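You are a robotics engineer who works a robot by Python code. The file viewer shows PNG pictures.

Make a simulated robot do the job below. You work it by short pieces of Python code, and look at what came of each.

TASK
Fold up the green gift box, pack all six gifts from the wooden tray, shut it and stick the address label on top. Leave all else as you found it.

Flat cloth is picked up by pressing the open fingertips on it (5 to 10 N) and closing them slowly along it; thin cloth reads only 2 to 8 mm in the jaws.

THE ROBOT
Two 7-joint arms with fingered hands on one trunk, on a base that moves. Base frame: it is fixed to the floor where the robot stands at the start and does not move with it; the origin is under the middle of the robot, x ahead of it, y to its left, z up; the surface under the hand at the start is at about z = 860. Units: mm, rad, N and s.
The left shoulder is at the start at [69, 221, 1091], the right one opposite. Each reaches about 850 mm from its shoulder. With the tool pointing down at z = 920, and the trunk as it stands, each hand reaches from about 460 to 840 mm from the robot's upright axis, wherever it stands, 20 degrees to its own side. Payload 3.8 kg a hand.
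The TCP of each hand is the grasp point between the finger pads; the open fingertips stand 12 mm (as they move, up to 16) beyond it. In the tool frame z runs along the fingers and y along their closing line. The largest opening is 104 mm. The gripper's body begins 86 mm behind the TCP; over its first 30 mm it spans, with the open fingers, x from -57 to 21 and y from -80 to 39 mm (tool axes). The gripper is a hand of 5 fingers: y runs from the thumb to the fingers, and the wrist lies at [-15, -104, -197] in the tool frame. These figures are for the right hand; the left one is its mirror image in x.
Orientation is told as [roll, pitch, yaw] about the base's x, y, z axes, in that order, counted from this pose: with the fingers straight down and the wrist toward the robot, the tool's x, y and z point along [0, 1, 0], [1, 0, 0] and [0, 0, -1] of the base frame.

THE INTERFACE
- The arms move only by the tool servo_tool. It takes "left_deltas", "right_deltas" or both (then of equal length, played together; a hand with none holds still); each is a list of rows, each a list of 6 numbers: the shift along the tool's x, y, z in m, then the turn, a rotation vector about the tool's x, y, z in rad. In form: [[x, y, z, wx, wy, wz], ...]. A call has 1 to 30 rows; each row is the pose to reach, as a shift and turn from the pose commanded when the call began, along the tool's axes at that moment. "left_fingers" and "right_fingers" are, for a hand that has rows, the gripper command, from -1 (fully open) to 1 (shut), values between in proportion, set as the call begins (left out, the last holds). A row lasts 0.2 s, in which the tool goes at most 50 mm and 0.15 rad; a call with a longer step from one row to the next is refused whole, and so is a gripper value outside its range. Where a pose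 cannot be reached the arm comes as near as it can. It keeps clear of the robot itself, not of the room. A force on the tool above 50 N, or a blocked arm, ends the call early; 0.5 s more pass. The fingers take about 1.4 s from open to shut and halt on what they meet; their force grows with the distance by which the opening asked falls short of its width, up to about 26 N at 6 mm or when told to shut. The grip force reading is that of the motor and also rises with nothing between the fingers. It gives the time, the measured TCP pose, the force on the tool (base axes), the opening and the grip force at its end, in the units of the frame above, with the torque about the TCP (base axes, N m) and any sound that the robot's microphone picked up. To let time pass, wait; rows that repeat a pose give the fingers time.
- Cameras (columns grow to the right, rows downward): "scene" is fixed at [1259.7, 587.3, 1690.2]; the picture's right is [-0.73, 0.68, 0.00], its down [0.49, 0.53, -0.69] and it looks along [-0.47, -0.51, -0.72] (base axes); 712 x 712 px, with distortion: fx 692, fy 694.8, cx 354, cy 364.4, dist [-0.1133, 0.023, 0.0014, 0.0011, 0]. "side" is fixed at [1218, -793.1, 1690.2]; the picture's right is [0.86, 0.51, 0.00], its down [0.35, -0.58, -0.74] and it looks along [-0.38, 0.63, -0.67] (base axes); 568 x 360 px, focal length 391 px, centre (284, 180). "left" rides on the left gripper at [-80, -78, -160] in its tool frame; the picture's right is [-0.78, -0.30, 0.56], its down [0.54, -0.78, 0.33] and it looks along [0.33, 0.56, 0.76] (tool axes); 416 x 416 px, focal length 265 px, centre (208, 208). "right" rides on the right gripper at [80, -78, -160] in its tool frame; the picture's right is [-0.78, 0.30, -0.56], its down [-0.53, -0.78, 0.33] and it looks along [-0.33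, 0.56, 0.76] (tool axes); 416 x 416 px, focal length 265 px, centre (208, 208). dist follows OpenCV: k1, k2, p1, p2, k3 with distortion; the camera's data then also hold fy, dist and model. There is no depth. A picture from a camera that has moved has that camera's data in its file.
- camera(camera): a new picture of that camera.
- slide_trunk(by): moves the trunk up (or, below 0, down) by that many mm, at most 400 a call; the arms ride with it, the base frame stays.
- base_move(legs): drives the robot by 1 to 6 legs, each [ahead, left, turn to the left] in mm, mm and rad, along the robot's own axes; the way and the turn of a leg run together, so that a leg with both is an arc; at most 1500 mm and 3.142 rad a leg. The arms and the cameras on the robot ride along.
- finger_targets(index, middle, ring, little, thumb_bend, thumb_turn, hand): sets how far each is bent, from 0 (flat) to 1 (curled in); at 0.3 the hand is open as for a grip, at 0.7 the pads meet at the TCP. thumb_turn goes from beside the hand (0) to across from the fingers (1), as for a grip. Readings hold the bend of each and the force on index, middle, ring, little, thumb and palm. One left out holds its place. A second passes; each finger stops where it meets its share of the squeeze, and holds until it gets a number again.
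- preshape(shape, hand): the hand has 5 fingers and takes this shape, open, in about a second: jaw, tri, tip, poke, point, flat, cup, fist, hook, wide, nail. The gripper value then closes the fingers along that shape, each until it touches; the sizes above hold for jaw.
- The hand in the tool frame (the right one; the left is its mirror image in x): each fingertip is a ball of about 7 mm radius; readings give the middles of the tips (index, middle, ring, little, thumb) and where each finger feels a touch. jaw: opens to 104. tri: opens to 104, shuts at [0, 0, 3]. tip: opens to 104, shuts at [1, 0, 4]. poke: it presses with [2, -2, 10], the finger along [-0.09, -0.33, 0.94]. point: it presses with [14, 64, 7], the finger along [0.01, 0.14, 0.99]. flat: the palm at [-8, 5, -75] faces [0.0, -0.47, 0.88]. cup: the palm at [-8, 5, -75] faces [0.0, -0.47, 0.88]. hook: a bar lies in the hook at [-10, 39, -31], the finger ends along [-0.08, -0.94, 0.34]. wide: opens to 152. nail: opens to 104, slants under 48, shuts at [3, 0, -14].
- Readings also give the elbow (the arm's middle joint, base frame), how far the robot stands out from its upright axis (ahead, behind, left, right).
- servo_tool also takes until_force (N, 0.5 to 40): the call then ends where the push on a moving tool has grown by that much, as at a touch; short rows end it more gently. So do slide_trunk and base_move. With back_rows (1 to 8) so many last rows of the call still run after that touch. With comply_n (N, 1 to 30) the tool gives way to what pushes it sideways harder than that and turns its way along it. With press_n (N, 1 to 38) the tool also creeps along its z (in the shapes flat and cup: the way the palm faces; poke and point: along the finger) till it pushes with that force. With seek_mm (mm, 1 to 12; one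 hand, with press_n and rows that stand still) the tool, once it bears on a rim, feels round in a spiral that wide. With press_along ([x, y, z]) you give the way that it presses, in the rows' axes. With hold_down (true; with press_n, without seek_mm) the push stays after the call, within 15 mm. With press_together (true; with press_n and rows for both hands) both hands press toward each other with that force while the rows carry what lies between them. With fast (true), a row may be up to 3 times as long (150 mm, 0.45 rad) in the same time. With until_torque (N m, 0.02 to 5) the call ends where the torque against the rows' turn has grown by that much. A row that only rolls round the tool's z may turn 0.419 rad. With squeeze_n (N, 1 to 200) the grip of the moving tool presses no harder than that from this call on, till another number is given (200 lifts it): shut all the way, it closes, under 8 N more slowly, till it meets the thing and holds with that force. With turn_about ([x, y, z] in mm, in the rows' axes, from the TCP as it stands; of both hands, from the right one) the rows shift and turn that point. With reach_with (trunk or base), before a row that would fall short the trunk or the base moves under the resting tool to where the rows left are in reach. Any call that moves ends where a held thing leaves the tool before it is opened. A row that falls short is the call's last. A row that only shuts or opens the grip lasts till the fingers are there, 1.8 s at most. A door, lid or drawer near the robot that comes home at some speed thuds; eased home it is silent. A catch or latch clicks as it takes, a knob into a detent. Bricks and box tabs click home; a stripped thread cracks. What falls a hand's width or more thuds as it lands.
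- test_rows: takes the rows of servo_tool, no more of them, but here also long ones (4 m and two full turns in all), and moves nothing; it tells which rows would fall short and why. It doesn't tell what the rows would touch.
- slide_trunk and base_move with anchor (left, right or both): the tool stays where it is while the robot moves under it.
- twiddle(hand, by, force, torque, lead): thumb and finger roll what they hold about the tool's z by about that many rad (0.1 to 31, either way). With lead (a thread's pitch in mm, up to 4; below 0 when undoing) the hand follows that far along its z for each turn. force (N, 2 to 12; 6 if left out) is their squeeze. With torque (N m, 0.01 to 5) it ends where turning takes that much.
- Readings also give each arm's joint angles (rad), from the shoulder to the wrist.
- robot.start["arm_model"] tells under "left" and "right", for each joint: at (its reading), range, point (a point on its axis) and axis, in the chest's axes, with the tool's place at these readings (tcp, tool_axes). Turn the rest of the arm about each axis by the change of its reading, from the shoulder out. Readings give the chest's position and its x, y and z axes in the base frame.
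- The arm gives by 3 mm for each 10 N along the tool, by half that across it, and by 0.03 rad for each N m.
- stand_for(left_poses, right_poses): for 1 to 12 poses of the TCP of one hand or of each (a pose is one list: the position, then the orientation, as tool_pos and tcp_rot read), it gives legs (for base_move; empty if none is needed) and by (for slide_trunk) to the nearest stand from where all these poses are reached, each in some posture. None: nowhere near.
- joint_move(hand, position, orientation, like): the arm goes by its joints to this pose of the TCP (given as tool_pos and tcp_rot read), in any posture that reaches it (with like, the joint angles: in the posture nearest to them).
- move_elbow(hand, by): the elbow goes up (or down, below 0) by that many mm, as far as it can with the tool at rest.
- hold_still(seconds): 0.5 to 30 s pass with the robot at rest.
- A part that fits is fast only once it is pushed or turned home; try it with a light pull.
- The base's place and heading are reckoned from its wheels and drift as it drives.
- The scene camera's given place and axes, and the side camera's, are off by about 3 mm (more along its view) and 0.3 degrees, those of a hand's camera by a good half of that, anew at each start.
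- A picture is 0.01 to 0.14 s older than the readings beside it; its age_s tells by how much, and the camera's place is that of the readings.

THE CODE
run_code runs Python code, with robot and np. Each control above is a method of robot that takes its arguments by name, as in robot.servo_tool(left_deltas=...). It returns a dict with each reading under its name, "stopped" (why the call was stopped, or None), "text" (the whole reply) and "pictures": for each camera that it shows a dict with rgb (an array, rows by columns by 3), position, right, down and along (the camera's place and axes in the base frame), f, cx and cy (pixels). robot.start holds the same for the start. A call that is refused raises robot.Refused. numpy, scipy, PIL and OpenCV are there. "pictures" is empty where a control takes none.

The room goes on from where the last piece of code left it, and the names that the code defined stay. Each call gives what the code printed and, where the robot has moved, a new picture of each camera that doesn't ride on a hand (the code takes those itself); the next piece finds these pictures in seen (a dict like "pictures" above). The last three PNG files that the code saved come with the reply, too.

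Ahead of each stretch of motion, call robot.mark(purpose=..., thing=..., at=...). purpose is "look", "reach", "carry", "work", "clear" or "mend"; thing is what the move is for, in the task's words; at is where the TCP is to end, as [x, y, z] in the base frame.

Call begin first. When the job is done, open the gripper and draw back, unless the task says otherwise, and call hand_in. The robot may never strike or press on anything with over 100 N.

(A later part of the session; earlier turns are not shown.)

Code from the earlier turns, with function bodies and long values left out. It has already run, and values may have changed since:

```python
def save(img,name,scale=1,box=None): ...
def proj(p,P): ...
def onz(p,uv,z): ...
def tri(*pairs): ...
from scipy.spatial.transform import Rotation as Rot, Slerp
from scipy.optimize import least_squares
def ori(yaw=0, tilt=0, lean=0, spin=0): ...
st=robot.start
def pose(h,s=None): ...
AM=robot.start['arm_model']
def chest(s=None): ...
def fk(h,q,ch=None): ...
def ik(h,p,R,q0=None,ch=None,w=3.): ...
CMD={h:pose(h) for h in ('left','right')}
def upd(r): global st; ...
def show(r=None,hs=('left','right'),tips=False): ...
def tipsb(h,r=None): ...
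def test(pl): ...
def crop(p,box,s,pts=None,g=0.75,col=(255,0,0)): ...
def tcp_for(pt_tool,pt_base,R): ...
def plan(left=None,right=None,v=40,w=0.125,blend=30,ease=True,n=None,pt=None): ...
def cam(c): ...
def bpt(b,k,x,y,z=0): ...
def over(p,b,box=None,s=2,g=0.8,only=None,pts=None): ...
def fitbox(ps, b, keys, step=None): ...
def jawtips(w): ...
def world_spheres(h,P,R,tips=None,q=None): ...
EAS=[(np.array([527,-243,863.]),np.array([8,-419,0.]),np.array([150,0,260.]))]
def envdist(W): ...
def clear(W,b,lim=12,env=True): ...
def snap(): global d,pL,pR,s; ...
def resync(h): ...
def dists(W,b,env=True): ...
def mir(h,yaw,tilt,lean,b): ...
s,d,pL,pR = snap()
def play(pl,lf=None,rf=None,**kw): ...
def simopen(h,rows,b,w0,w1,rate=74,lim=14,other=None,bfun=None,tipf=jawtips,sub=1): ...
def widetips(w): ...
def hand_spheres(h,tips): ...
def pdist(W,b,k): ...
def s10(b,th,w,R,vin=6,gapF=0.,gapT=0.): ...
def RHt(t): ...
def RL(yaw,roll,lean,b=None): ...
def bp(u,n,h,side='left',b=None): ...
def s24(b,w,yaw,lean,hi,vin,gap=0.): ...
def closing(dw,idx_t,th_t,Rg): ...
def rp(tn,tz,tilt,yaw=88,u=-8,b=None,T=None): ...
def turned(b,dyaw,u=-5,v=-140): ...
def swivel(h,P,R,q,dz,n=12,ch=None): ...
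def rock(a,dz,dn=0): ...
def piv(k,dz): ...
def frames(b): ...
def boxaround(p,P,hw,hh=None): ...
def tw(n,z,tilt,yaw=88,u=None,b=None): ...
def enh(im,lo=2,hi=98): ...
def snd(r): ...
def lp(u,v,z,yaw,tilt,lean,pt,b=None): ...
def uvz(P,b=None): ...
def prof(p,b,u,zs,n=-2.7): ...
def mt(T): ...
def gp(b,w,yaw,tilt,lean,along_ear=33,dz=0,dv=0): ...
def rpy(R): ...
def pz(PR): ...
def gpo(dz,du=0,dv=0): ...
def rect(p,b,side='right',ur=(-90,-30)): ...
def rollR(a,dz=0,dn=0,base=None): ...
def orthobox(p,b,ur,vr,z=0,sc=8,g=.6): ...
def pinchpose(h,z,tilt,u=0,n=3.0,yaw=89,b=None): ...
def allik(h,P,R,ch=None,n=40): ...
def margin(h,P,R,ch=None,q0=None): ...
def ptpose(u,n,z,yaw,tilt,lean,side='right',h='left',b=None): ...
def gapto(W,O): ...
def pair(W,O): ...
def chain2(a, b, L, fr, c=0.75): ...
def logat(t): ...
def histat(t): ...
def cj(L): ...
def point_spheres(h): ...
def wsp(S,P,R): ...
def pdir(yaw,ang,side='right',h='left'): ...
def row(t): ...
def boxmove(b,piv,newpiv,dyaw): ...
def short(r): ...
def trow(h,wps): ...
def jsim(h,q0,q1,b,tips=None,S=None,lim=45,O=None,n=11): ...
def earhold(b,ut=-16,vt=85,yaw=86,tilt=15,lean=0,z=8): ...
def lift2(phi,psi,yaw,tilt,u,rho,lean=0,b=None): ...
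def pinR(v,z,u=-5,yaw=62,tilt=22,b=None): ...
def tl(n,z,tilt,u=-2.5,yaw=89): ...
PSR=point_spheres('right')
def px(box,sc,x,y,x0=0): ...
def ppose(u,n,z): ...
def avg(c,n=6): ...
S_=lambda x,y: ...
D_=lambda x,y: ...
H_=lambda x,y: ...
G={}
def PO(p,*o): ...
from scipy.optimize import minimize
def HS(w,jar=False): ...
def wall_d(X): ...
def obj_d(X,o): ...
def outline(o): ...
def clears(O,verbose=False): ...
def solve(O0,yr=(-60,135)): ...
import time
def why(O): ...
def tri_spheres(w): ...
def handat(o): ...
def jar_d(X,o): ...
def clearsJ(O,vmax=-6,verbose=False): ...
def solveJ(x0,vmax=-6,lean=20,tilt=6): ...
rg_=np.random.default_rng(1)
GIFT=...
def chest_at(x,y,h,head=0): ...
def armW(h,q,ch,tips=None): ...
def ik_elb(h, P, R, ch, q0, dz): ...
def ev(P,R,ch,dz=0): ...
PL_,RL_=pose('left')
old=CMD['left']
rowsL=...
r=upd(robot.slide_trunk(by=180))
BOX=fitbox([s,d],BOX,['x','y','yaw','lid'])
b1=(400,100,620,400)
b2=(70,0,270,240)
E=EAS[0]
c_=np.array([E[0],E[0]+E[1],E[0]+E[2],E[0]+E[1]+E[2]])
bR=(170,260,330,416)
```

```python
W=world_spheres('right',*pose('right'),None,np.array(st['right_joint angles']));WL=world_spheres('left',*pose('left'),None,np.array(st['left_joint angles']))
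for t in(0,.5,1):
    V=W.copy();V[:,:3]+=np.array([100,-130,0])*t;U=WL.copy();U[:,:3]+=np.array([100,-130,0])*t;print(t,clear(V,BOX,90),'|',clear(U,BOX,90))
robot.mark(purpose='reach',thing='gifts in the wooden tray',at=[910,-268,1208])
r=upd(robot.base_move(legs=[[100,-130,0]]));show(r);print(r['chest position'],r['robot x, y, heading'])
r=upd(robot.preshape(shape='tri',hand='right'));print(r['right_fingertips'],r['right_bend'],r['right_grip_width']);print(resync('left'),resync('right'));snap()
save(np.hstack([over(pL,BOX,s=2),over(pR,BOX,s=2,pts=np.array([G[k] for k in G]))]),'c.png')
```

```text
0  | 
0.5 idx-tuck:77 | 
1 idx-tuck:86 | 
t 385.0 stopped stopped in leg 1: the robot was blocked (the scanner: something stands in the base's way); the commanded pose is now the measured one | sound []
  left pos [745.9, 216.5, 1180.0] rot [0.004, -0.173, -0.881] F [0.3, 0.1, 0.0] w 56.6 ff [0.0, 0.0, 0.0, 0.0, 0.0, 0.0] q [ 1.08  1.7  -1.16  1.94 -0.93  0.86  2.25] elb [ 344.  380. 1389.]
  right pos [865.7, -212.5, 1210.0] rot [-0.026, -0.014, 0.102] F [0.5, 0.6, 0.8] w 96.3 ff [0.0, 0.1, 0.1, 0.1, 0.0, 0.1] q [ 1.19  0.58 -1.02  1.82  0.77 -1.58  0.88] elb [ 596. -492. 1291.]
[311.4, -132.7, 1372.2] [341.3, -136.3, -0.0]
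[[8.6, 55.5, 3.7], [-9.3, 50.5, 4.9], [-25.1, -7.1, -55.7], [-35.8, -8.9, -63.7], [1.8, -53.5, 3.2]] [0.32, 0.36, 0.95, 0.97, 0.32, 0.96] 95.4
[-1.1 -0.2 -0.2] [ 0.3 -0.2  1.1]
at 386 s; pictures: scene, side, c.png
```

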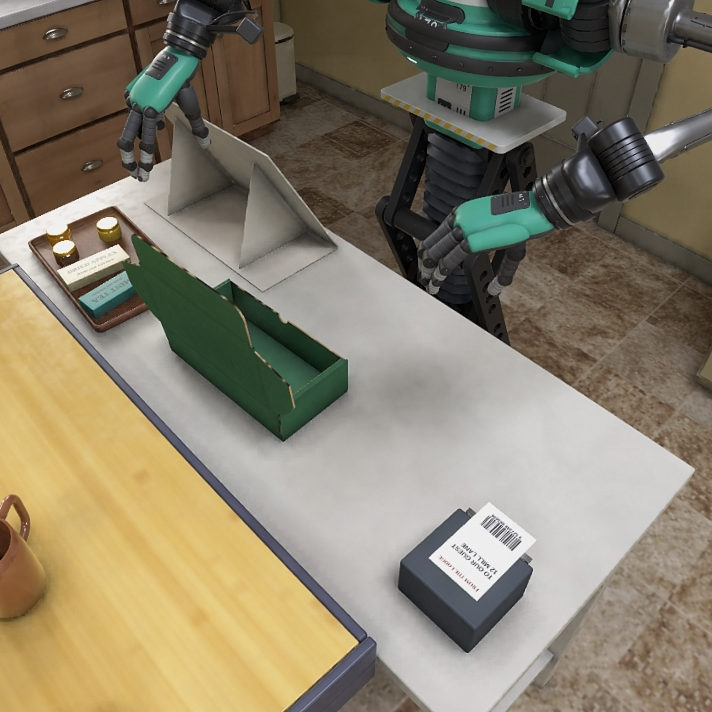

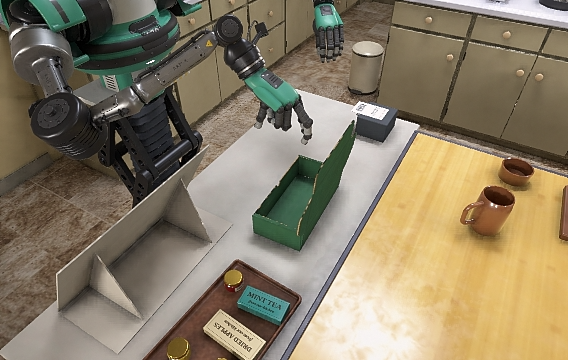

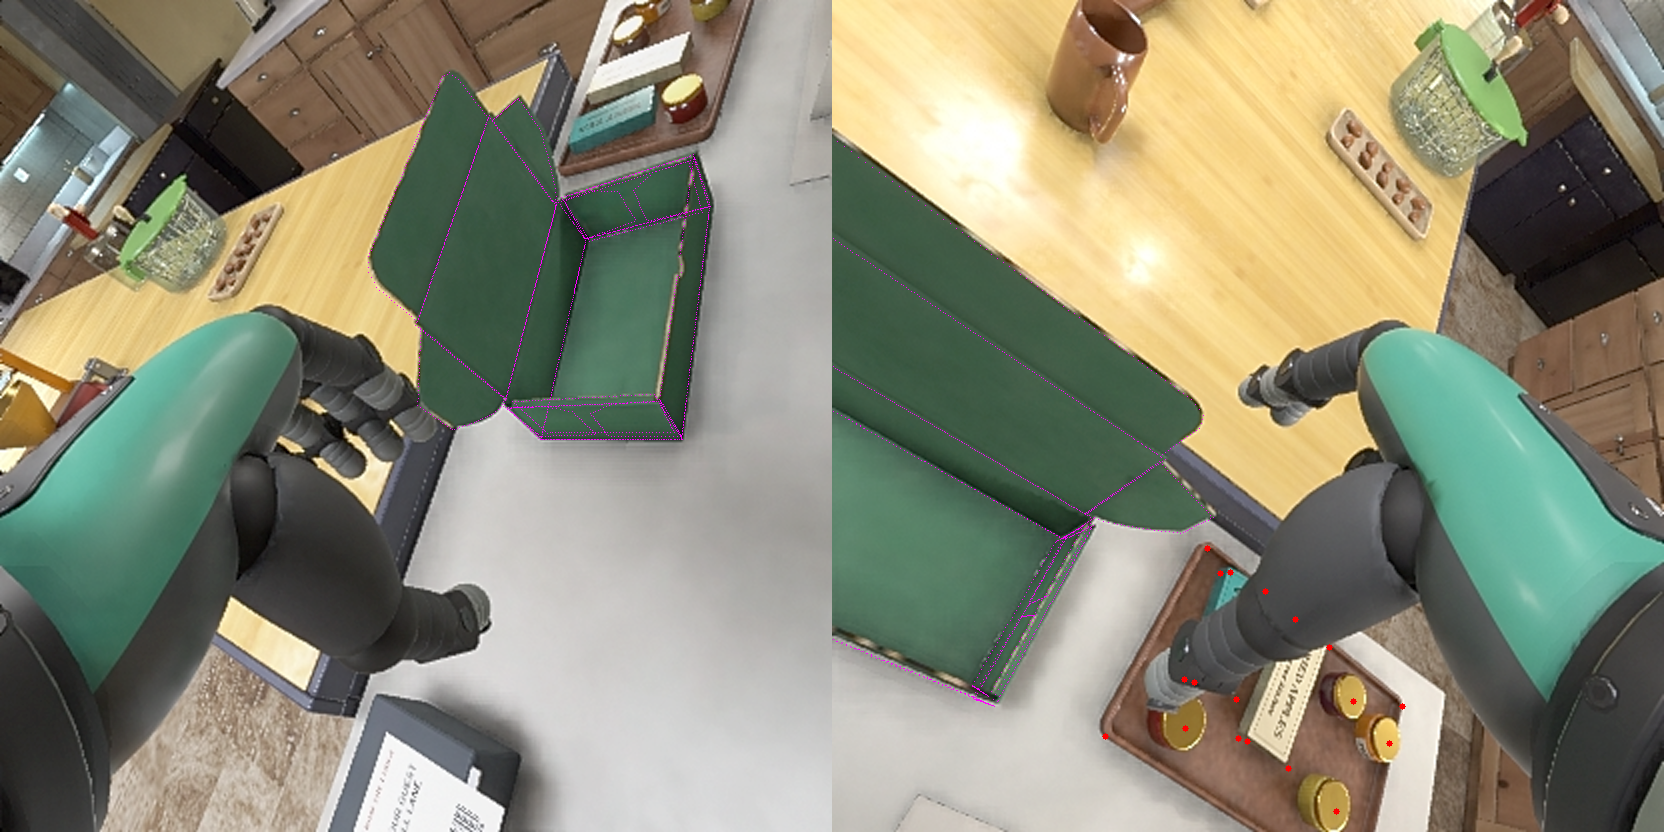

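```python
def ik_sw(h,P,R,ch,q0,sw):
    rg=np.array(AM[h]['range'])
    def f(q):
        a,b_,pt=fk(h,q,ch);return np.r_[a-P,200*Rot.from_matrix(b_@R.T).as_rotvec(),.1*(swivel(pt)-sw),.05*(q-q0)]
    r=least_squares(f,np.clip(q0,rg[:,0]+.05,rg[:,1]-.05),bounds=(rg[:,0]+.03,rg[:,1]-.03),max_nfev=80);return r.x,np.linalg.norm(f(r.x)[:3])
def swivel(pt):
    ax=pt[5]-pt[1];ax/=np.linalg.norm(ax);e=pt[3]-pt[1];e-=ax*(e@ax);up=np.array([0,0,1.])-ax*ax[2];up/=np.linalg.norm(up)
    return np.degrees(np.arcsin(np.clip(e@up/(np.linalg.norm(e)+1e-9),-1,1)))
qU=np.array([2.2,.7,-2.1,1.3,.8,-1.,1.3])
def ev(P,R,ch,sw=35):
    q,e=ik_sw('right',P,R,ch,qU,sw);W,pt=armW('right',q,ch);rg=np.array(AM['right']['range'])
    return round(e),round(float((envdist(W)['easel']-W[:,3]).min())),int(np.linalg.norm(pt[5]-pt[1])),round(float(np.delete(np.minimum(q-rg[:,0],rg[:,1]-q),3).min()),1)
print(swivel(fk('right',np.array(st['right_joint angles']))[2]))
for by,dz in((-136,0),(-200,0),(-200,-50)):
    ch=(np.array([311.4,by+3.5,1372+dz]),np.eye(3));print(by,dz)
    for g,ys in(('red',(90,-60,30,-90)),('green',(60,0,-60,-90)),('brown',(0,-45,-20)),('amber',(0,-45,-20))):
        print('  ',g,[(y_,ev(np.array([*GIFT[g],897.]),ori(y_),ch)) for y_ in ys])
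    for g,y0 in(('mint',6.3),('app',-4)):print('  ',g,[((y_,l),ev(np.array([*GIFT[g],882.])+[-10,0,0],ori(y0+y_,0,l),ch)) for y_,l in((-90,0),(-90,12),(-90,20),(90,-15))])
    print('   place',[ev(bpt(BOX,'base',u,v,z),mir('right',y_,0,l,BOX),ch) for u,v,z,y_,l in((0,55,15,0,0),(0,55,15,0,12),(-29,-85,30,53,11),(22,-97,30,41,-18),(-23,-32,30,-29,-6),(30,-32,30,-50,12))])
```

```text
-25.616743632722148
-136 0
   red [(90, (0, 47, 596, 0.1)), (-60, (0, 32, 508, 0.2)), (30, (0, 7, 505, 0.3)), (-90, (0, 57, 553, 0.3))]
   green [(60, (4, 6, 622, 0.1)), (0, (0, -18, 543, 0.4)), (-60, (0, 16, 535, 0.3)), (-90, (0, 41, 570, 0.4))]
   brown [(0, (0, 30, 614, 0.4)), (-45, (0, 45, 604, 0.5)), (-20, (0, 36, 602, 0.5))]
   amber [(0, (6, 13, 622, 0.2)), (-45, (0, 33, 613, 0.5)), (-20, (0, 22, 615, 0.6))]
   mint [((-90, 0), (0, 34, 622, 0.4)), ((-90, 12), (0, 48, 591, 0.3)), ((-90, 20), (0, 37, 574, 0.3)), ((90, -15), (13, 29, 622, 0.8))]
   app [((-90, 0), (3, 34, 622, 0.4)), ((-90, 12), (0, 43, 596, 0.4)), ((-90, 20), (0, 32, 579, 0.3)), ((90, -15), (13, 17, 622, 0.9))]
   place [(0, 63, 571, 0.2), (0, 37, 557, 0.2), (0, 47, 549, 0.1), (0, 31, 524, 0.2), (0, 62, 550, 0.2), (0, 55, 573, 0.2)]
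-200 0
   red [(90, (0, 54, 583, 0.1)), (-60, (0, 35, 516, 0.2)), (30, (0, 10, 495, 0.2)), (-90, (0, 59, 563, 0.3))]
   green [(60, (0, 17, 600, 0.0)), (0, (0, -16, 516, 0.3)), (-60, (0, 21, 519, 0.3)), (-90, (0, 47, 558, 0.3))]
   brown [(0, (0, 39, 592, 0.4)), (-45, (0, 53, 589, 0.4)), (-20, (0, 44, 582, 0.4))]
   amber [(0, (0, 26, 603, 0.5)), (-45, (0, 42, 591, 0.4)), (-20, (0, 31, 589, 0.5))]
   mint [((-90, 0), (4, 33, 622, 0.3)), ((-90, 12), (0, 48, 598, 0.3)), ((-90, 20), (0, 39, 581, 0.2)), ((90, -15), (6, 30, 622, 0.7))]
   app [((-90, 0), (2, 34, 622, 0.5)), ((-90, 12), (0, 47, 594, 0.3)), ((-90, 20), (0, 37, 577, 0.2)), ((90, -15), (2, 19, 622, 0.8))]
   place [(0, 46, 605, 0.0), (0, 27, 589, 0.1), (0, 48, 559, 0.1), (0, 31, 542, 0.2), (0, 53, 584, 0.1), (0, 42, 605, 0.0)]
-200 -50
   red [(90, (0, 49, 561, 0.1)), (-60, (0, 32, 491, 0.2)), (30, (0, 9, 469, 0.2)), (-90, (0, 56, 540, 0.3))]
   green [(60, (0, 14, 578, 0.1)), (0, (0, -17, 490, 0.1)), (-60, (0, 16, 494, 0.2)), (-90, (0, 42, 535, 0.3))]
   brown [(0, (0, 34, 570, 0.3)), (-45, (0, 48, 567, 0.3)), (-20, (0, 38, 560, 0.3))]
   amber [(0, (0, 21, 581, 0.4)), (-45, (0, 36, 569, 0.3)), (-20, (0, 26, 567, 0.4))]
   mint [((-90, 0), (0, 46, 608, 0.3)), ((-90, 12), (0, 48, 575, 0.3)), ((-90, 20), (0, 38, 556, 0.2)), ((90, -15), (0, 34, 612, 0.4))]
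   app [((-90, 0), (0, 47, 604, 0.3)), ((-90, 12), (0, 45, 571, 0.3)), ((-90, 20), (0, 34, 552, 0.2)), ((90, -15), (0, 24, 605, 0.4))]
   place [(0, 43, 583, 0.1), (0, 21, 564, 0.2), (0, 46, 535, 0.3), (0, 30, 518, 0.2), (0, 45, 562, 0.1), (0, 36, 583, 0.1)]
at 386 s; pictures: none, as the robot has not moved
```

```python
def tritips(w):
    k=w/95.4;T=np.array([[8.6,7,3.7],[-9.3,6,4.9],[-25.1,-7.1,-55.7],[-35.8,-8.9,-63.7],[1.8,-7,3.2]]);T[0,1]+=48.5*k;T[1,1]+=46.5*k;T[4,1]-=47*k;return T
PSRc=PSR[np.isin(PSR[:,4],[2,3])]
def tri_spheres(w):
    T=tritips(w);T2=jawtips(w);T2[[0,1,4]]=T[[0,1,4]];S=hand_spheres('right',T2);return np.vstack([S[~np.isin(S[:,4],[2,3])],PSRc])
HJ=tri_spheres(46+8)[::2];HJ=HJ[HJ[:,2]>-140];ZG=23.
def handat(o):
    R=ori(o[3],o[5],o[4]);P=np.array([o[1],o[2],ZG])-R@np.array([0,0,3.8]);return HJ[:,:3]@R.T+P,HJ[:,3]
def solveJ(x0,vmax=-7,lean=(-12,16),tilt=5,yr=(-70,115)):
    un=lambda x:[('jar',*v) for v in x.reshape(-1,5)]
    bnds=[(-45,45),(-104,60),yr,lean,(-tilt,tilt)]*4;sc=np.tile([1,1,2,1,1],4)
    r=minimize(lambda y:-y[-1],np.r_[x0/sc,-10],method='SLSQP',bounds=[(a/k,b_/k) for (a,b_),k in zip(bnds,sc)]+[(-50,50)],constraints=dict(type='ineq',fun=lambda y:clearsJ(un(y[:-1]*sc),vmax)-y[-1]),options=dict(maxiter=100,eps=.1,ftol=1e-3))
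    O=un(r.x[:-1]*sc);return clearsJ(O,vmax).min(),O
res=[];t0=time.time()
while time.time()-t0<150:
    pat=[[(-38,-60),(32,-60),(0,-97),(-3,-28)],[(-30,-88),(24,-94),(-30,-33),(27,-35)]][int(rg_.random()<.7)]
    pat=[pat[i] for i in rg_.permutation(4)]
    x0=np.array([[p[0],p[1],rg_.choice([-60,-30,0,45,90]),0,0] for p in pat],float).ravel()
    res.append(solveJ(x0))
res.sort(key=lambda x:-x[0]);print(len(res),[round(float(r[0]),1) for r in res[:10]])
for v,O in res[:4]:clearsJ(O,-7,verbose=True);print()
```

```text
35 [4.0, 3.9, 3.5, 3.3, 3.3, 3.2, 3.2, 2.7, 2.7, 2.3]
[ 20.4 -32.2 -60.    0.    0. ] [12.9 61.9 24.1 71.8  4.2]
[-28.7 -83.9 -40.3 -12.    3.5] [ 4.  12.8 73.2 20.1 55.9 38.3 23.3]
[-32.9 -32.   55.1  14.   -5. ] [ 4.2  8.6 77.4 72.   4.   4.7  5.2  4.   4. ]
[ 22.2 -94.8  44.9 -12.    1.7] [ 4.  63.7 22.3  9.2 66.8  4.  14.6  8.9  4.  48.7 35.5]

[-37.6 -80.4 108.   16.   -5. ] [ 3.9  3.9 82.1 23.6 52.4]
[-19.3 -31.9 115.    1.   -0.8] [11.9 22.2 63.8 72.1  3.9  4.   3.9]
[ 11.  -98.8  39.2 -12.   -5. ] [ 3.9 52.5 33.5  5.2 70.8 10.3  4.  32.8 25.5]
[ 32.6 -31.9  61.  -12.    5. ] [ 3.9 74.1 11.9 72.1  3.9 13.5 37.4 11.1  3.9  5.3 22.4]

[-31.3 -84.2  65.9   0.5  -5. ] [ 3.5 10.2 75.8 19.8 56.2]
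[ 30.1 -31.5  97.2  -9.5  -0.2] [ 3.5 71.6 14.4 72.5  3.5 29.  32.9]
[ 20.2 -82.  -41.6  -7.5   5. ] [ 3.5 61.7 24.3 22.  54.   6.4  3.5 10.7  3.5]
[-29.2 -31.5  50.8   8.9  -5. ] [ 3.5 12.3 73.7 72.5  3.5  3.5  4.7  5.2 11.3 18.1 22.6]

[ 31.4 -31.6 -62.7   0.7   0.5] [ 4.1 72.9 13.1 72.4  3.6]
[-33.4 -31.6  90.    0.    0. ] [14.5  8.1 77.9 72.4  3.6 24.2 16.8]
[-30.4 -82.9 -36.9 -12.   -4.1] [ 3.3 11.1 74.9 21.1 54.9 39.5 32.3  3.5  3.5]
[ 21.4 -82.1 -37.3  -2.9   5. ] [ 3.5 62.9 23.1 21.9 54.1 14.1  3.5  3.5 26.5  3.5  3.8]
at 386 s; pictures: none, as the robot has not moved
```

```python
LAY=[tuple(float(x) for x in o[1:]) for o in res[0][1]];print(np.round(LAY,1))
GP=np.array([0,0,3.8])
JAR=[('brown',-45),('green',-85),('amber',-55),('red',-80)]
def pickpose(g,yaw,tilt,lean,z=891.,xy=None):
    R=ori(yaw,tilt,lean);return tcp_for(GP,np.array([*(xy if xy is not None else GIFT[g]),z]),R),R
def placepose(i,z=23.,b=None,du=0,dv=0):
    b=b or BOX;u,v,yaw,lean,tilt=LAY[i];R=ori(yaw+b['yaw'],tilt,lean);return tcp_for(GP,bpt(b,'base',u+du,v+dv,z),R),R
def upz(PR,dz,dx=0,dy=0): return PR[0]+np.array([dx,dy,dz]),PR[1]
ST=tri_spheres(60)
def armS(q,S=None,ch=None):
    P,R,pt=fk('right',q,ch);W=wsp(ST if S is None else S,P,R)
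    E=[(*(pt[5]*(1-t)+pt[3]*t),42 if t<.15 else (55 if t>.88 else 30),8) for t in np.linspace(0,1,25)]+[(*(pt[1]*(1-t)+pt[3]*t),45,9) for t in np.linspace(0.3,1,12)]
    return np.vstack([W,E]),pt
def simrows(rows,q,b=None,S=None,verbose=False,held=None):
    b=b or BOX;rg=np.array(AM['right']['range']);m=dict(easel=999,lid=999,walls=999,lim=9,err=0,reach=0)
    for P,R in rows:
        q,e,a,_=ik('right',P,R,q,w=3.);W,pt=armS(q,S)
        if held is not None:W=np.vstack([W,wsp(held,P,R)])
        D=dists(W,b);lid=min(D[k].min() for k in('lid','tuck','wl','wr'));wl=min(D[k].min() for k in('front','back','sl','sr','il','ir','or','ol'));lim=np.delete(np.minimum(q-rg[:,0],rg[:,1]-q),3).min()
        m=dict(easel=min(m['easel'],D['easel'].min()),lid=min(m['lid'],lid),walls=min(m['walls'],wl),lim=min(m['lim'],lim),err=max(m['err'],e),reach=max(m['reach'],np.linalg.norm(pt[5]-pt[1])))
        if verbose:print('   ',P.round(),'easel %d lid %d walls %d lim %.2f sw %d'%(D['easel'].min(),lid,wl,lim,swivel(pt)),q.round(2))
    print({k:round(float(v),2 if k=='lim' else 0) for k,v in m.items()},'end sw',round(swivel(pt)),q.round(2));return q
def path(start,wps,**kw):
    old=CMD['right'];CMD['right']=start
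    try:return plan(right=wps,**kw)['right']
    finally:CMD['right']=old
PK=[pickpose(g,y_,LAY[i][4],LAY[i][3]) for i,(g,y_) in enumerate(JAR)];PC=[placepose(i) for i in range(4)]
q0=np.array(st['right_joint angles']);hv=upz(PK[0],95);q1,e=ik_sw('right',*hv,chest(),qU,35);print(q1.round(2),e)
for t in np.linspace(0,1,7):
    W,pt=armS(q0*(1-t)+q1*t,tri_spheres(95));print(fk('right',q0*(1-t)+q1*t)[0].round(),clear(W,BOX,70))
q=q1;cur=hv
for i in range(4):
    print(JAR[i]);q=simrows(path(cur,[upz(PK[i],60),PK[i]] if i==0 else [upz(cur,85),upz(PK[i],90),PK[i]],blend=30),q)
    q=simrows(path(PK[i],[upz(PK[i],95),upz(PC[i],100),PC[i]],blend=30),q);cur=PC[i]
```

```text
[[ 20.4 -32.2 -60.    0.    0. ]
 [-28.7 -83.9 -40.3 -12.    3.5]
 [-32.9 -32.   55.1  14.   -5. ]
 [ 22.2 -94.8  44.9 -12.    1.7]]
[ 1.58  0.77 -2.26  1.04  1.17 -0.75  1.47] 1.1632935237371445e-05
[ 866. -211. 1211.] 
[ 884. -226. 1150.] idx-tuck:18 mid-tuck:29
[ 901. -263. 1092.] idx-wr:29 mid-wr:34 idx-tuck:35 idx-lid:39 palm-tuck:48 mid-lid:55 mid-tuck:57
[ 916. -320. 1043.] idx-wr:41 mid-wr:57
[ 930. -395. 1007.] 
[ 940. -486.  988.] 
[ 945. -586.  990.] 
('brown', -45)
{'easel': 47.0, 'lid': 168.0, 'walls': 250.0, 'lim': 0.31, 'err': 0.0, 'reach': 605.0} end sw 41 [ 1.29  0.58 -2.22  0.67  1.26 -0.58  1.43]
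{'easel': 60.0, 'lid': 13.0, 'walls': 13.0, 'lim': 0.13, 'err': 0.0, 'reach': 615.0} end sw 12 [ 1.14 -0.28 -2.02  0.52  1.   -1.32  2.1 ]
('green', -85)
{'easel': 41.0, 'lid': 15.0, 'walls': 15.0, 'lim': 0.18, 'err': 0.0, 'reach': 607.0} end sw 31 [ 1.24  0.58 -2.06  0.76  1.16 -1.27  1.91]
{'easel': 27.0, 'lid': 50.0, 'walls': 2.0, 'lim': 0.42, 'err': 0.0, 'reach': 590.0} end sw 15 [ 1.25  0.02 -2.08  1.1   0.85 -1.42  2.  ]
('amber', -55)
{'easel': 20.0, 'lid': 47.0, 'walls': 2.0, 'lim': 0.44, 'err': 0.0, 'reach': 612.0} end sw 30 [ 1.14  0.73 -1.9   0.56  1.47 -0.45  1.18]
{'easel': 24.0, 'lid': 25.0, 'walls': 5.0, 'lim': 0.58, 'err': 0.0, 'reach': 604.0} end sw 1 [ 1.11  0.33 -1.72  1.01  1.9  -0.67 -0.57]
('red', -80)
{'easel': 37.0, 'lid': -2.0, 'walls': 5.0, 'lim': 0.34, 'err': 0.0, 'reach': 576.0} end sw 15 [ 1.22  0.38 -1.93  0.97  1.06 -1.52  2.15]
{'easel': 31.0, 'lid': 5.0, 'walls': 1.0, 'lim': 0.29, 'err': 0.0, 'reach': 567.0} end sw 27 [ 1.38  0.38 -2.21  1.28  0.65 -0.28  0.86]
at 386 s; pictures: none, as the robot has not moved
```

```python
for dz,dx in((130,-25),(110,-45),(95,-30)):
    hv=upz(PK[0],dz,dx,0);q1,e=ik_sw('right',*hv,chest(),qU,40);print(dz,dx,q1.round(2),round(e,1),[ (fk('right',q0*(1-t)+q1*t)[0].round().tolist(),clear(armS(q0*(1-t)+q1*t,tri_spheres(95))[0],BOX,50)[:30]) for t in np.linspace(0,1,11)][1:6])
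    print(proj(dict(pR,position=hv[0]+hv[1]@[80,-78,-160],right=hv[1]@[-.78,.3,-.56],down=hv[1]@[-.53,-.78,.33],along=hv[1]@[-.33,.56,.76]),np.array([[*GIFT[g],900] for g in('brown','amber','green')])).round())
```

```text
130 -25 [ 1.82  0.83 -2.49  1.27  1.19 -0.76  1.57] 0.0 [([874.0, -215.0, 1180.0], 'idx-tuck:45'), ([882.0, -227.0, 1149.0], 'idx-tuck:19 mid-tuck:31'), ([890.0, -249.0, 1120.0], 'idx-tuck:23 mid-tuck:40 idx-li'), ([899.0, -278.0, 1092.0], 'idx-wr:36 mid-wr:41 idx-tuck:5'), ([907.0, -316.0, 1068.0], 'idx-wr:39')]
[[133. 256.]
 [187. 253.]
 [171. 343.]]
110 -45 [ 1.81  0.87 -2.5   1.34  1.09 -0.75  1.66] 0.0 [([874.0, -216.0, 1181.0], 'idx-tuck:45'), ([882.0, -229.0, 1149.0], 'idx-tuck:21 mid-tuck:33'), ([890.0, -251.0, 1119.0], 'idx-tuck:26 mid-tuck:43 idx-li'), ([898.0, -281.0, 1091.0], 'idx-wr:37 mid-wr:43'), ([904.0, -319.0, 1066.0], 'idx-wr:42')]
[[134. 234.]
 [190. 233.]
 [173. 325.]]
95 -30 [ 1.71  0.82 -2.44  1.23  1.12 -0.73  1.62] 0.0 [([875.0, -216.0, 1177.0], 'idx-tuck:42 mid-tuck:47'), ([883.0, -229.0, 1143.0], 'idx-tuck:15 mid-tuck:29'), ([892.0, -250.0, 1109.0], 'idx-tuck:23 idx-lid:38 idx-wr:'), ([900.0, -279.0, 1078.0], 'idx-wr:23 mid-wr:29'), ([907.0, -316.0, 1051.0], 'idx-wr:36')]
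[[144. 244.]
 [201. 242.]
 [185. 340.]]
at 386 s; pictures: none, as the robot has not moved
```

```python
hv=upz(PK[0],105,-22,0)
w0=(np.array([865,-380,1185.]),ori(-12,0,0));pl=plan(right=[w0]);qa=simrows(pl['right'],q0,S=tri_spheres(95))
q1,e=ik_sw('right',*hv,chest(),qU,38);print(q1.round(2))
mn=[]
for t in np.linspace(0,1,11):
    W,pt=armS(qa*(1-t)+q1*t,tri_spheres(70));mn.append(round(min(v.min() for v in dists(W,BOX).values())))
print(mn)
r=test(pl)
if min(mn)>45 and 'every row' in r['text']:
    robot.mark(purpose='reach',thing='brown jar',at=PK[0][0].round().tolist())
    r=play(pl,rf=-.33);show(r,hs=('right',))
    r=upd(robot.joint_move(hand='right',position=hv[0].tolist(),orientation=list(map(float,rpy(hv[1]))),like=q1.tolist()));show(r,hs=('right',));print(resync('right'),r['chest position'],r['right_fingertips'])
    snap();W,pt=armS(np.array(st['right_joint angles']));print(swivel(pt),clear(W,BOX,120))
    save(crop(pR,(60,130,300,400),4,pts=np.array([G[k] for k in G]),g=.8),'c.png')
```

```text
{'easel': 134.0, 'lid': 78.0, 'walls': 256.0, 'lim': 0.43, 'err': 0.0, 'reach': 423.0} end sw -21 [ 1.04  0.97 -0.9   1.9   0.82 -1.5   0.95]
[ 1.7   0.82 -2.39  1.21  1.14 -0.75  1.57]
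[148, 141, 115, 100, 102, 119, 119, 113, 110, 110, 112]
6 rows: every row is in reach
right fingertips at the last pose, as now bent (base frame): [[921.0, -383.0, 1181.0], [919.0, -401.0, 1181.0], [852.0, -403.0, 1241.0], [848.0, -413.0, 1248.0], [807.0, -367.0, 1183.0]]
t 387.8 stopped None | sound []
  right pos [864.9, -380.5, 1184.8] rot [-0.004, 0.003, -0.211] F [-0.2, 0.1, -0.1] w 67.7 ff [0.0, 0.0, 0.0, 0.0, 0.0, 0.1] q [ 1.04  0.96 -0.9   1.9   0.82 -1.5   0.95] elb [ 520. -578. 1290.]
t 390.5 stopped None | sound []
  right pos [922.6, -587.1, 1000.3] rot [0.002, 0.002, -0.782] F [-0.2, -0.5, -0.3] w 68.5 ff [0.0, 0.0, 0.0, 0.1, 0.1, 0.0] q [ 1.67  0.86 -2.31  1.21  1.11 -0.79  1.54] elb [ 559. -557. 1369.]
[0.7 1.  0.1] [309.1, -133.7, 1368.4] [[7.3, 40.8, 3.9], [-8.9, 42.0, 4.4], [-24.8, -8.9, -54.3], [-35.8, -7.7, -62.1], [-0.7, -42.7, 3.7]]
33.82631308202929 fore-easel:110
at 390 s; pictures: scene, side, c.png
```

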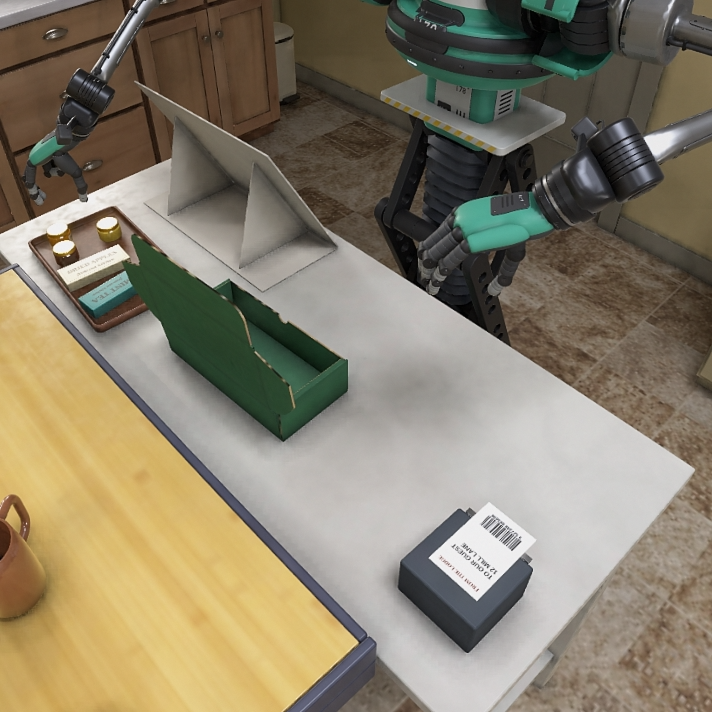

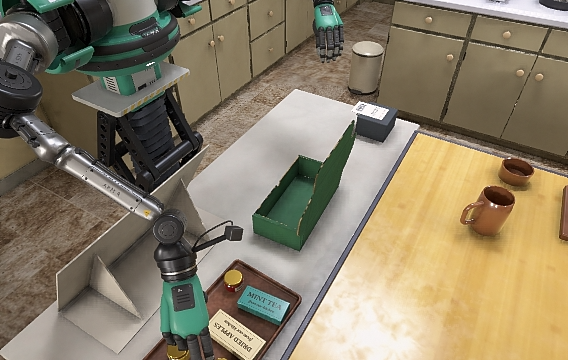

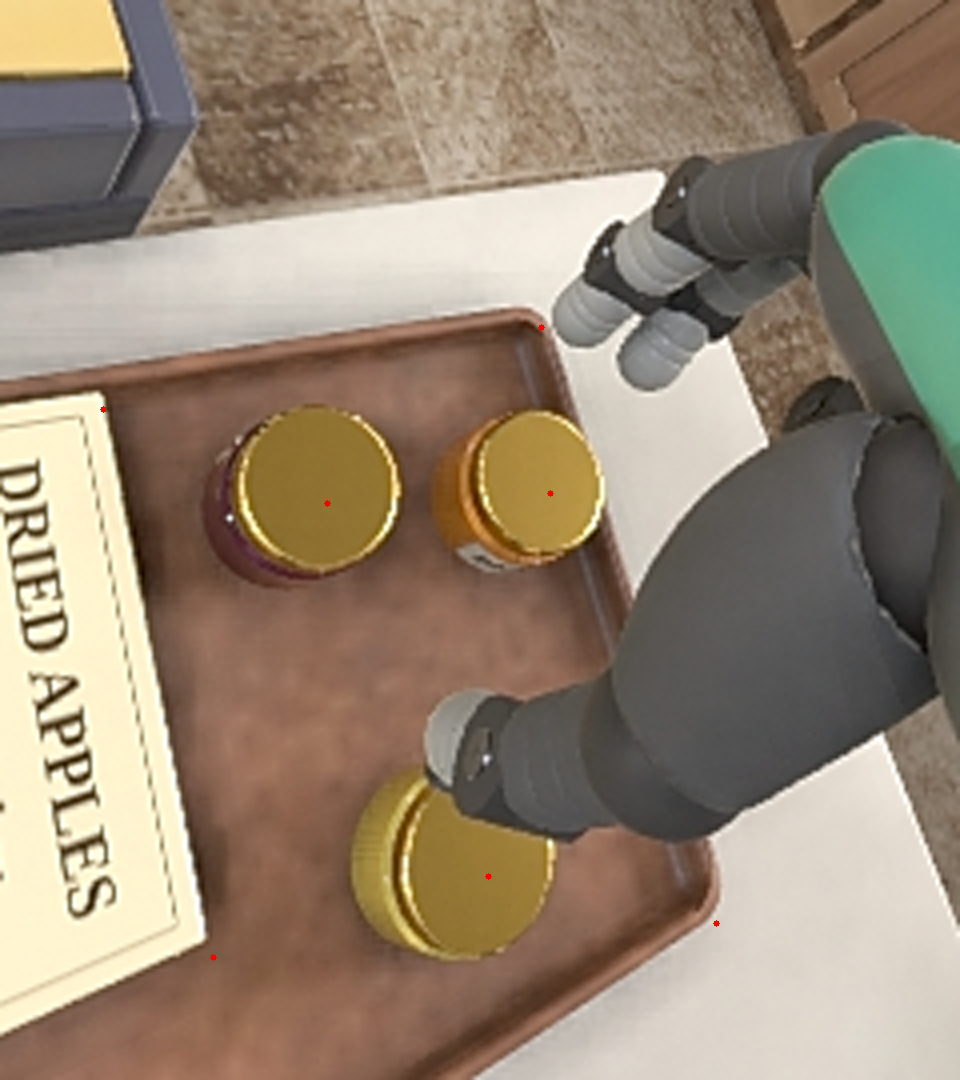

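```python
pR=avg('right');s=avg('scene');d=avg('side')
save(crop(pR,(0,0,416,416),2.2),'a.png');save(over(s,None,s=1.3),'b.png');save(over(d,None,s=2),'c.png')
show()
```

```text
t 390.5 stopped None | sound [('heard', 'click, click')]
  left pos [746.0, 216.4, 1180.0] rot [0.004, -0.173, -0.881] F [-0.2, -0.2, 0.7] w 56.6 ff [0.1, 0.0, 0.0, 0.0, 0.0, 0.0] q [ 1.09  1.7  -1.16  1.94 -0.94  0.87  2.25] elb [ 346.  381. 1385.]
  right pos [922.6, -587.1, 1000.3] rot [0.002, 0.002, -0.782] F [-0.2, -0.5, -0.3] w 68.5 ff [0.0, 0.0, 0.0, 0.1, 0.1, 0.0] q [ 1.67  0.86 -2.31  1.21  1.11 -0.79  1.54] elb [ 559. -557. 1369.]
at 390 s; pictures: a.png, b.png, c.png
```

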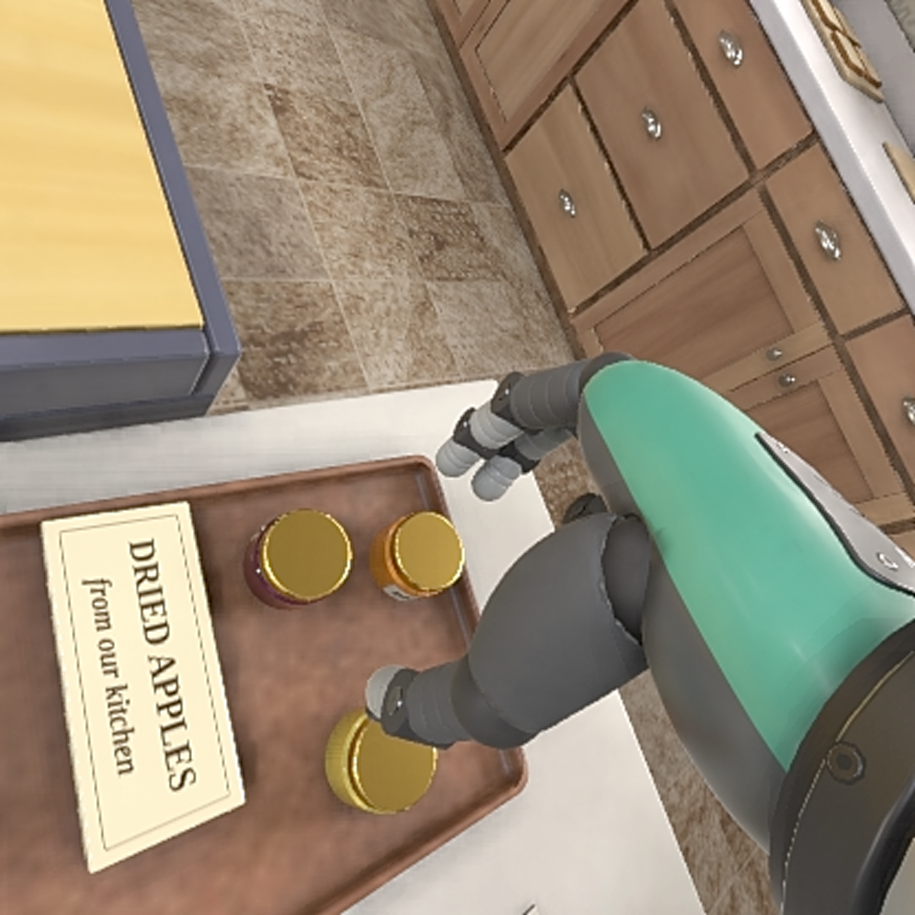

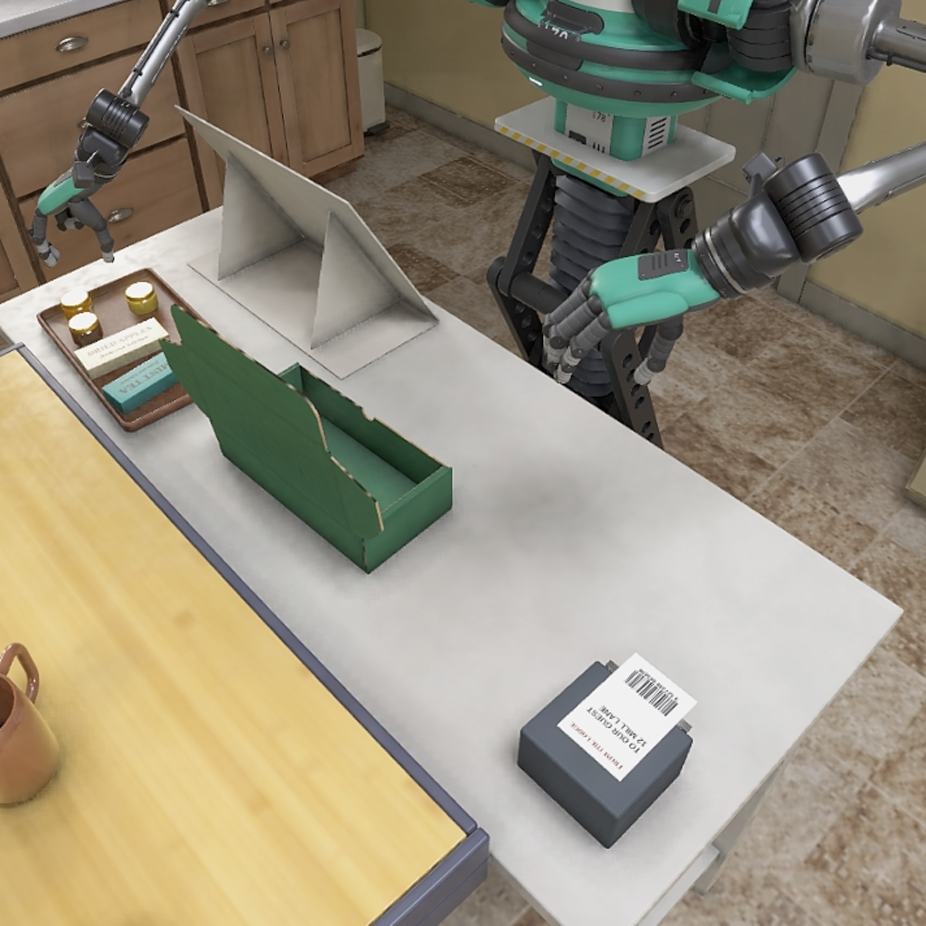

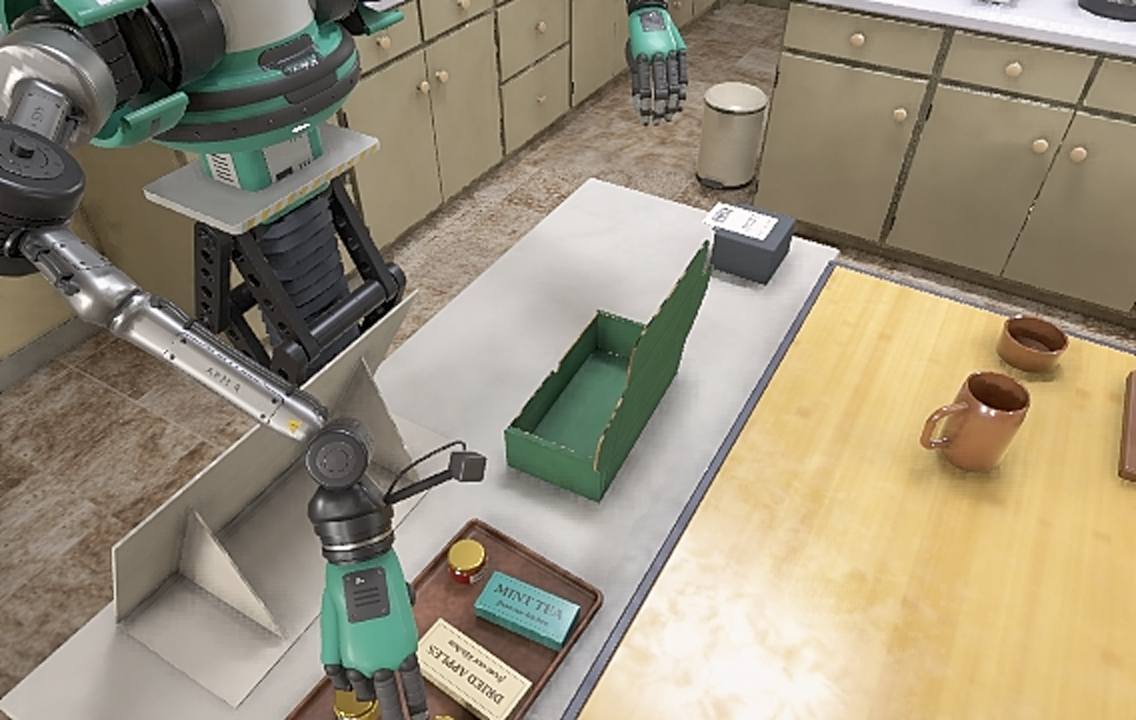

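```python
bx=(60,130,300,400)
for nm,xy in dict(brown=(318,487),amber=(540,482),green=(477,865)).items():
    print(nm,onz(pR,px(bx,4,*xy),900).round(1),GIFT[nm])
bx2=(90,215,230,385)
def ring(c,r,z,n=24): return np.array([[c[0]+r*np.cos(a),c[1]+r*np.sin(a),z] for a in np.linspace(0,2*np.pi,n,endpoint=False)])
pts=[]
cs={nm:onz(pR,px(bx,4,*xy),900) for nm,xy in dict(brown=(318,487),amber=(540,482),green=(477,865)).items()}
for nm,c_ in cs.items(): pts+= list(ring(c_,21.5,900))+list(ring(c_,24,869))
save(crop(pR,bx2,6,pts=np.array(pts)),'a.png')
print(st['right_tips'] if 'right_tips' in st else [k for k in st if 'tip' in k])
print(tipsb('right').round(1)); print(CMD['right'])
```

```text
brown [ 949.8 -585.5  900. ] (945, -586)
amber [ 932.6 -650.8  900. ] (929, -652)
green [ 848.2 -595.7  900. ] (844.5, -597)
['left_fingertips', 'right_fingertips', 'right fingertips at the last pose, as now bent (base frame)']
[[ 956.7 -610.7  996.3]
 [ 946.1 -623.   995.8]
 [ 898.8 -598.6 1054.6]
 [ 891.9 -607.2 1062.3]
 [ 891.8 -557.5  996.7]]
(array([ 923.33, -586.1 , 1000.35]), array([[ 0.7 ,  0.71, -0.  ],
       [ 0.71, -0.7 ,  0.  ],
       [ 0.  , -0.  , -1.  ]]))
at 390 s; pictures: a.png
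```

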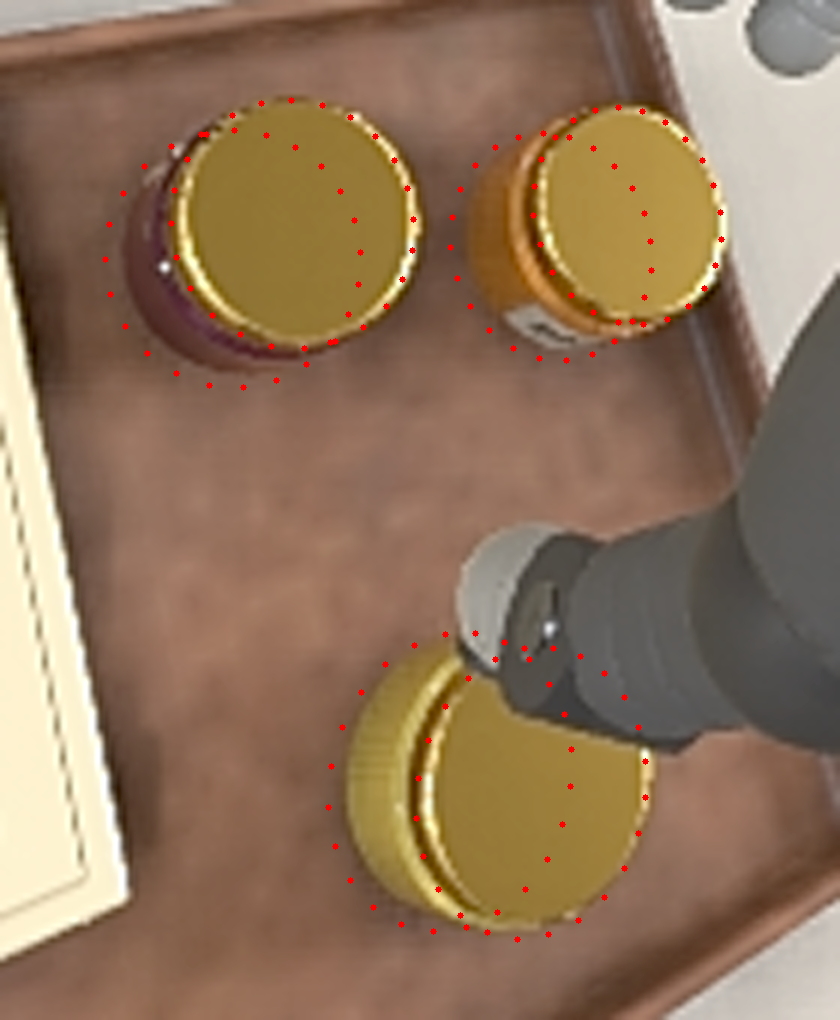

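```python
OFF=np.array([4.1,1.0])
GX={k:np.array(v)+OFF for k,v in GIFT.items()};GX['brown']=cs['brown'][:2];GX['amber']=cs['amber'][:2];GX['green']=cs['green'][:2]
def pk(i,z=891.): return pickpose(JAR[i][0],JAR[i][1],LAY[i][4],LAY[i][3],z=z,xy=GX[JAR[i][0]])
P0=pk(0)
pl=plan(right=[upz(P0,50),P0],v=30,blend=20)
q_=simrows(pl['right'],np.array(st['right_joint angles']))
test(pl)
```

```text
{'easel': 46.0, 'lid': 167.0, 'walls': 250.0, 'lim': 0.27, 'err': 0.0, 'reach': 609.0} end sw 41 [ 1.28  0.55 -2.22  0.61  1.31 -0.59  1.37]
6 rows: every row is in reach
right fingertips at the last pose, as now bent (base frame): [[985.0, -610.0, 890.0], [973.0, -622.0, 890.0], [926.0, -598.0, 949.0], [918.0, -605.0, 956.0], [919.0, -555.0, 891.0]]
at 390 s; pictures: scene, side
```

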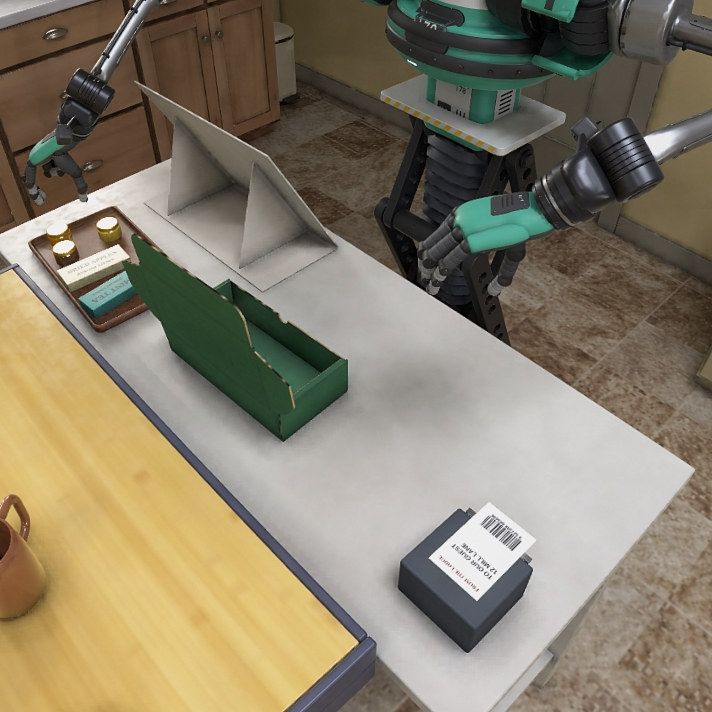

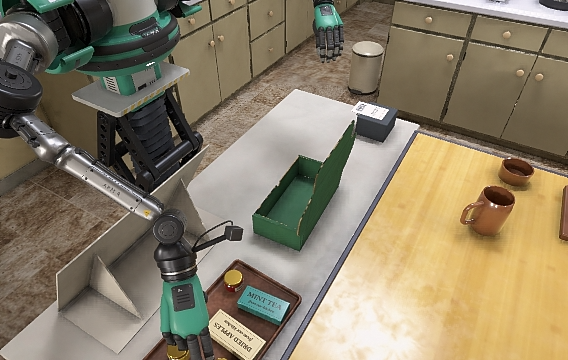

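```python
robot.mark(purpose='reach',thing='plum jar (gift)',at=[float(x) for x in P0[0].round()])
r=play(pl);show(r,('right',));print(tipsb('right').round(1))
pR=cam('right');save(crop(pR,(100,130,330,380),4,pts=np.vstack([ring(GX['brown'],21.5,900),tipsb('right')])),'a.png')
```

```text
t 392.1 stopped None | sound []
  right pos [949.1, -585.7, 892.7] rot [0.0, -0.003, -0.791] F [0.1, -0.5, -0.2] w 68.5 ff [0.0, 0.0, 0.1, 0.0, 0.0, 0.0] q [ 1.21  0.56 -2.04  0.59  1.18 -0.62  1.35] elb [ 590. -486. 1267.]
[[ 983.  -609.6  888.9]
 [ 972.3 -621.8  888.4]
 [ 925.1 -596.7  947. ]
 [ 918.1 -605.3  954.8]
 [ 918.6 -555.8  888.9]]
at 392 s; pictures: scene, side, a.png
```

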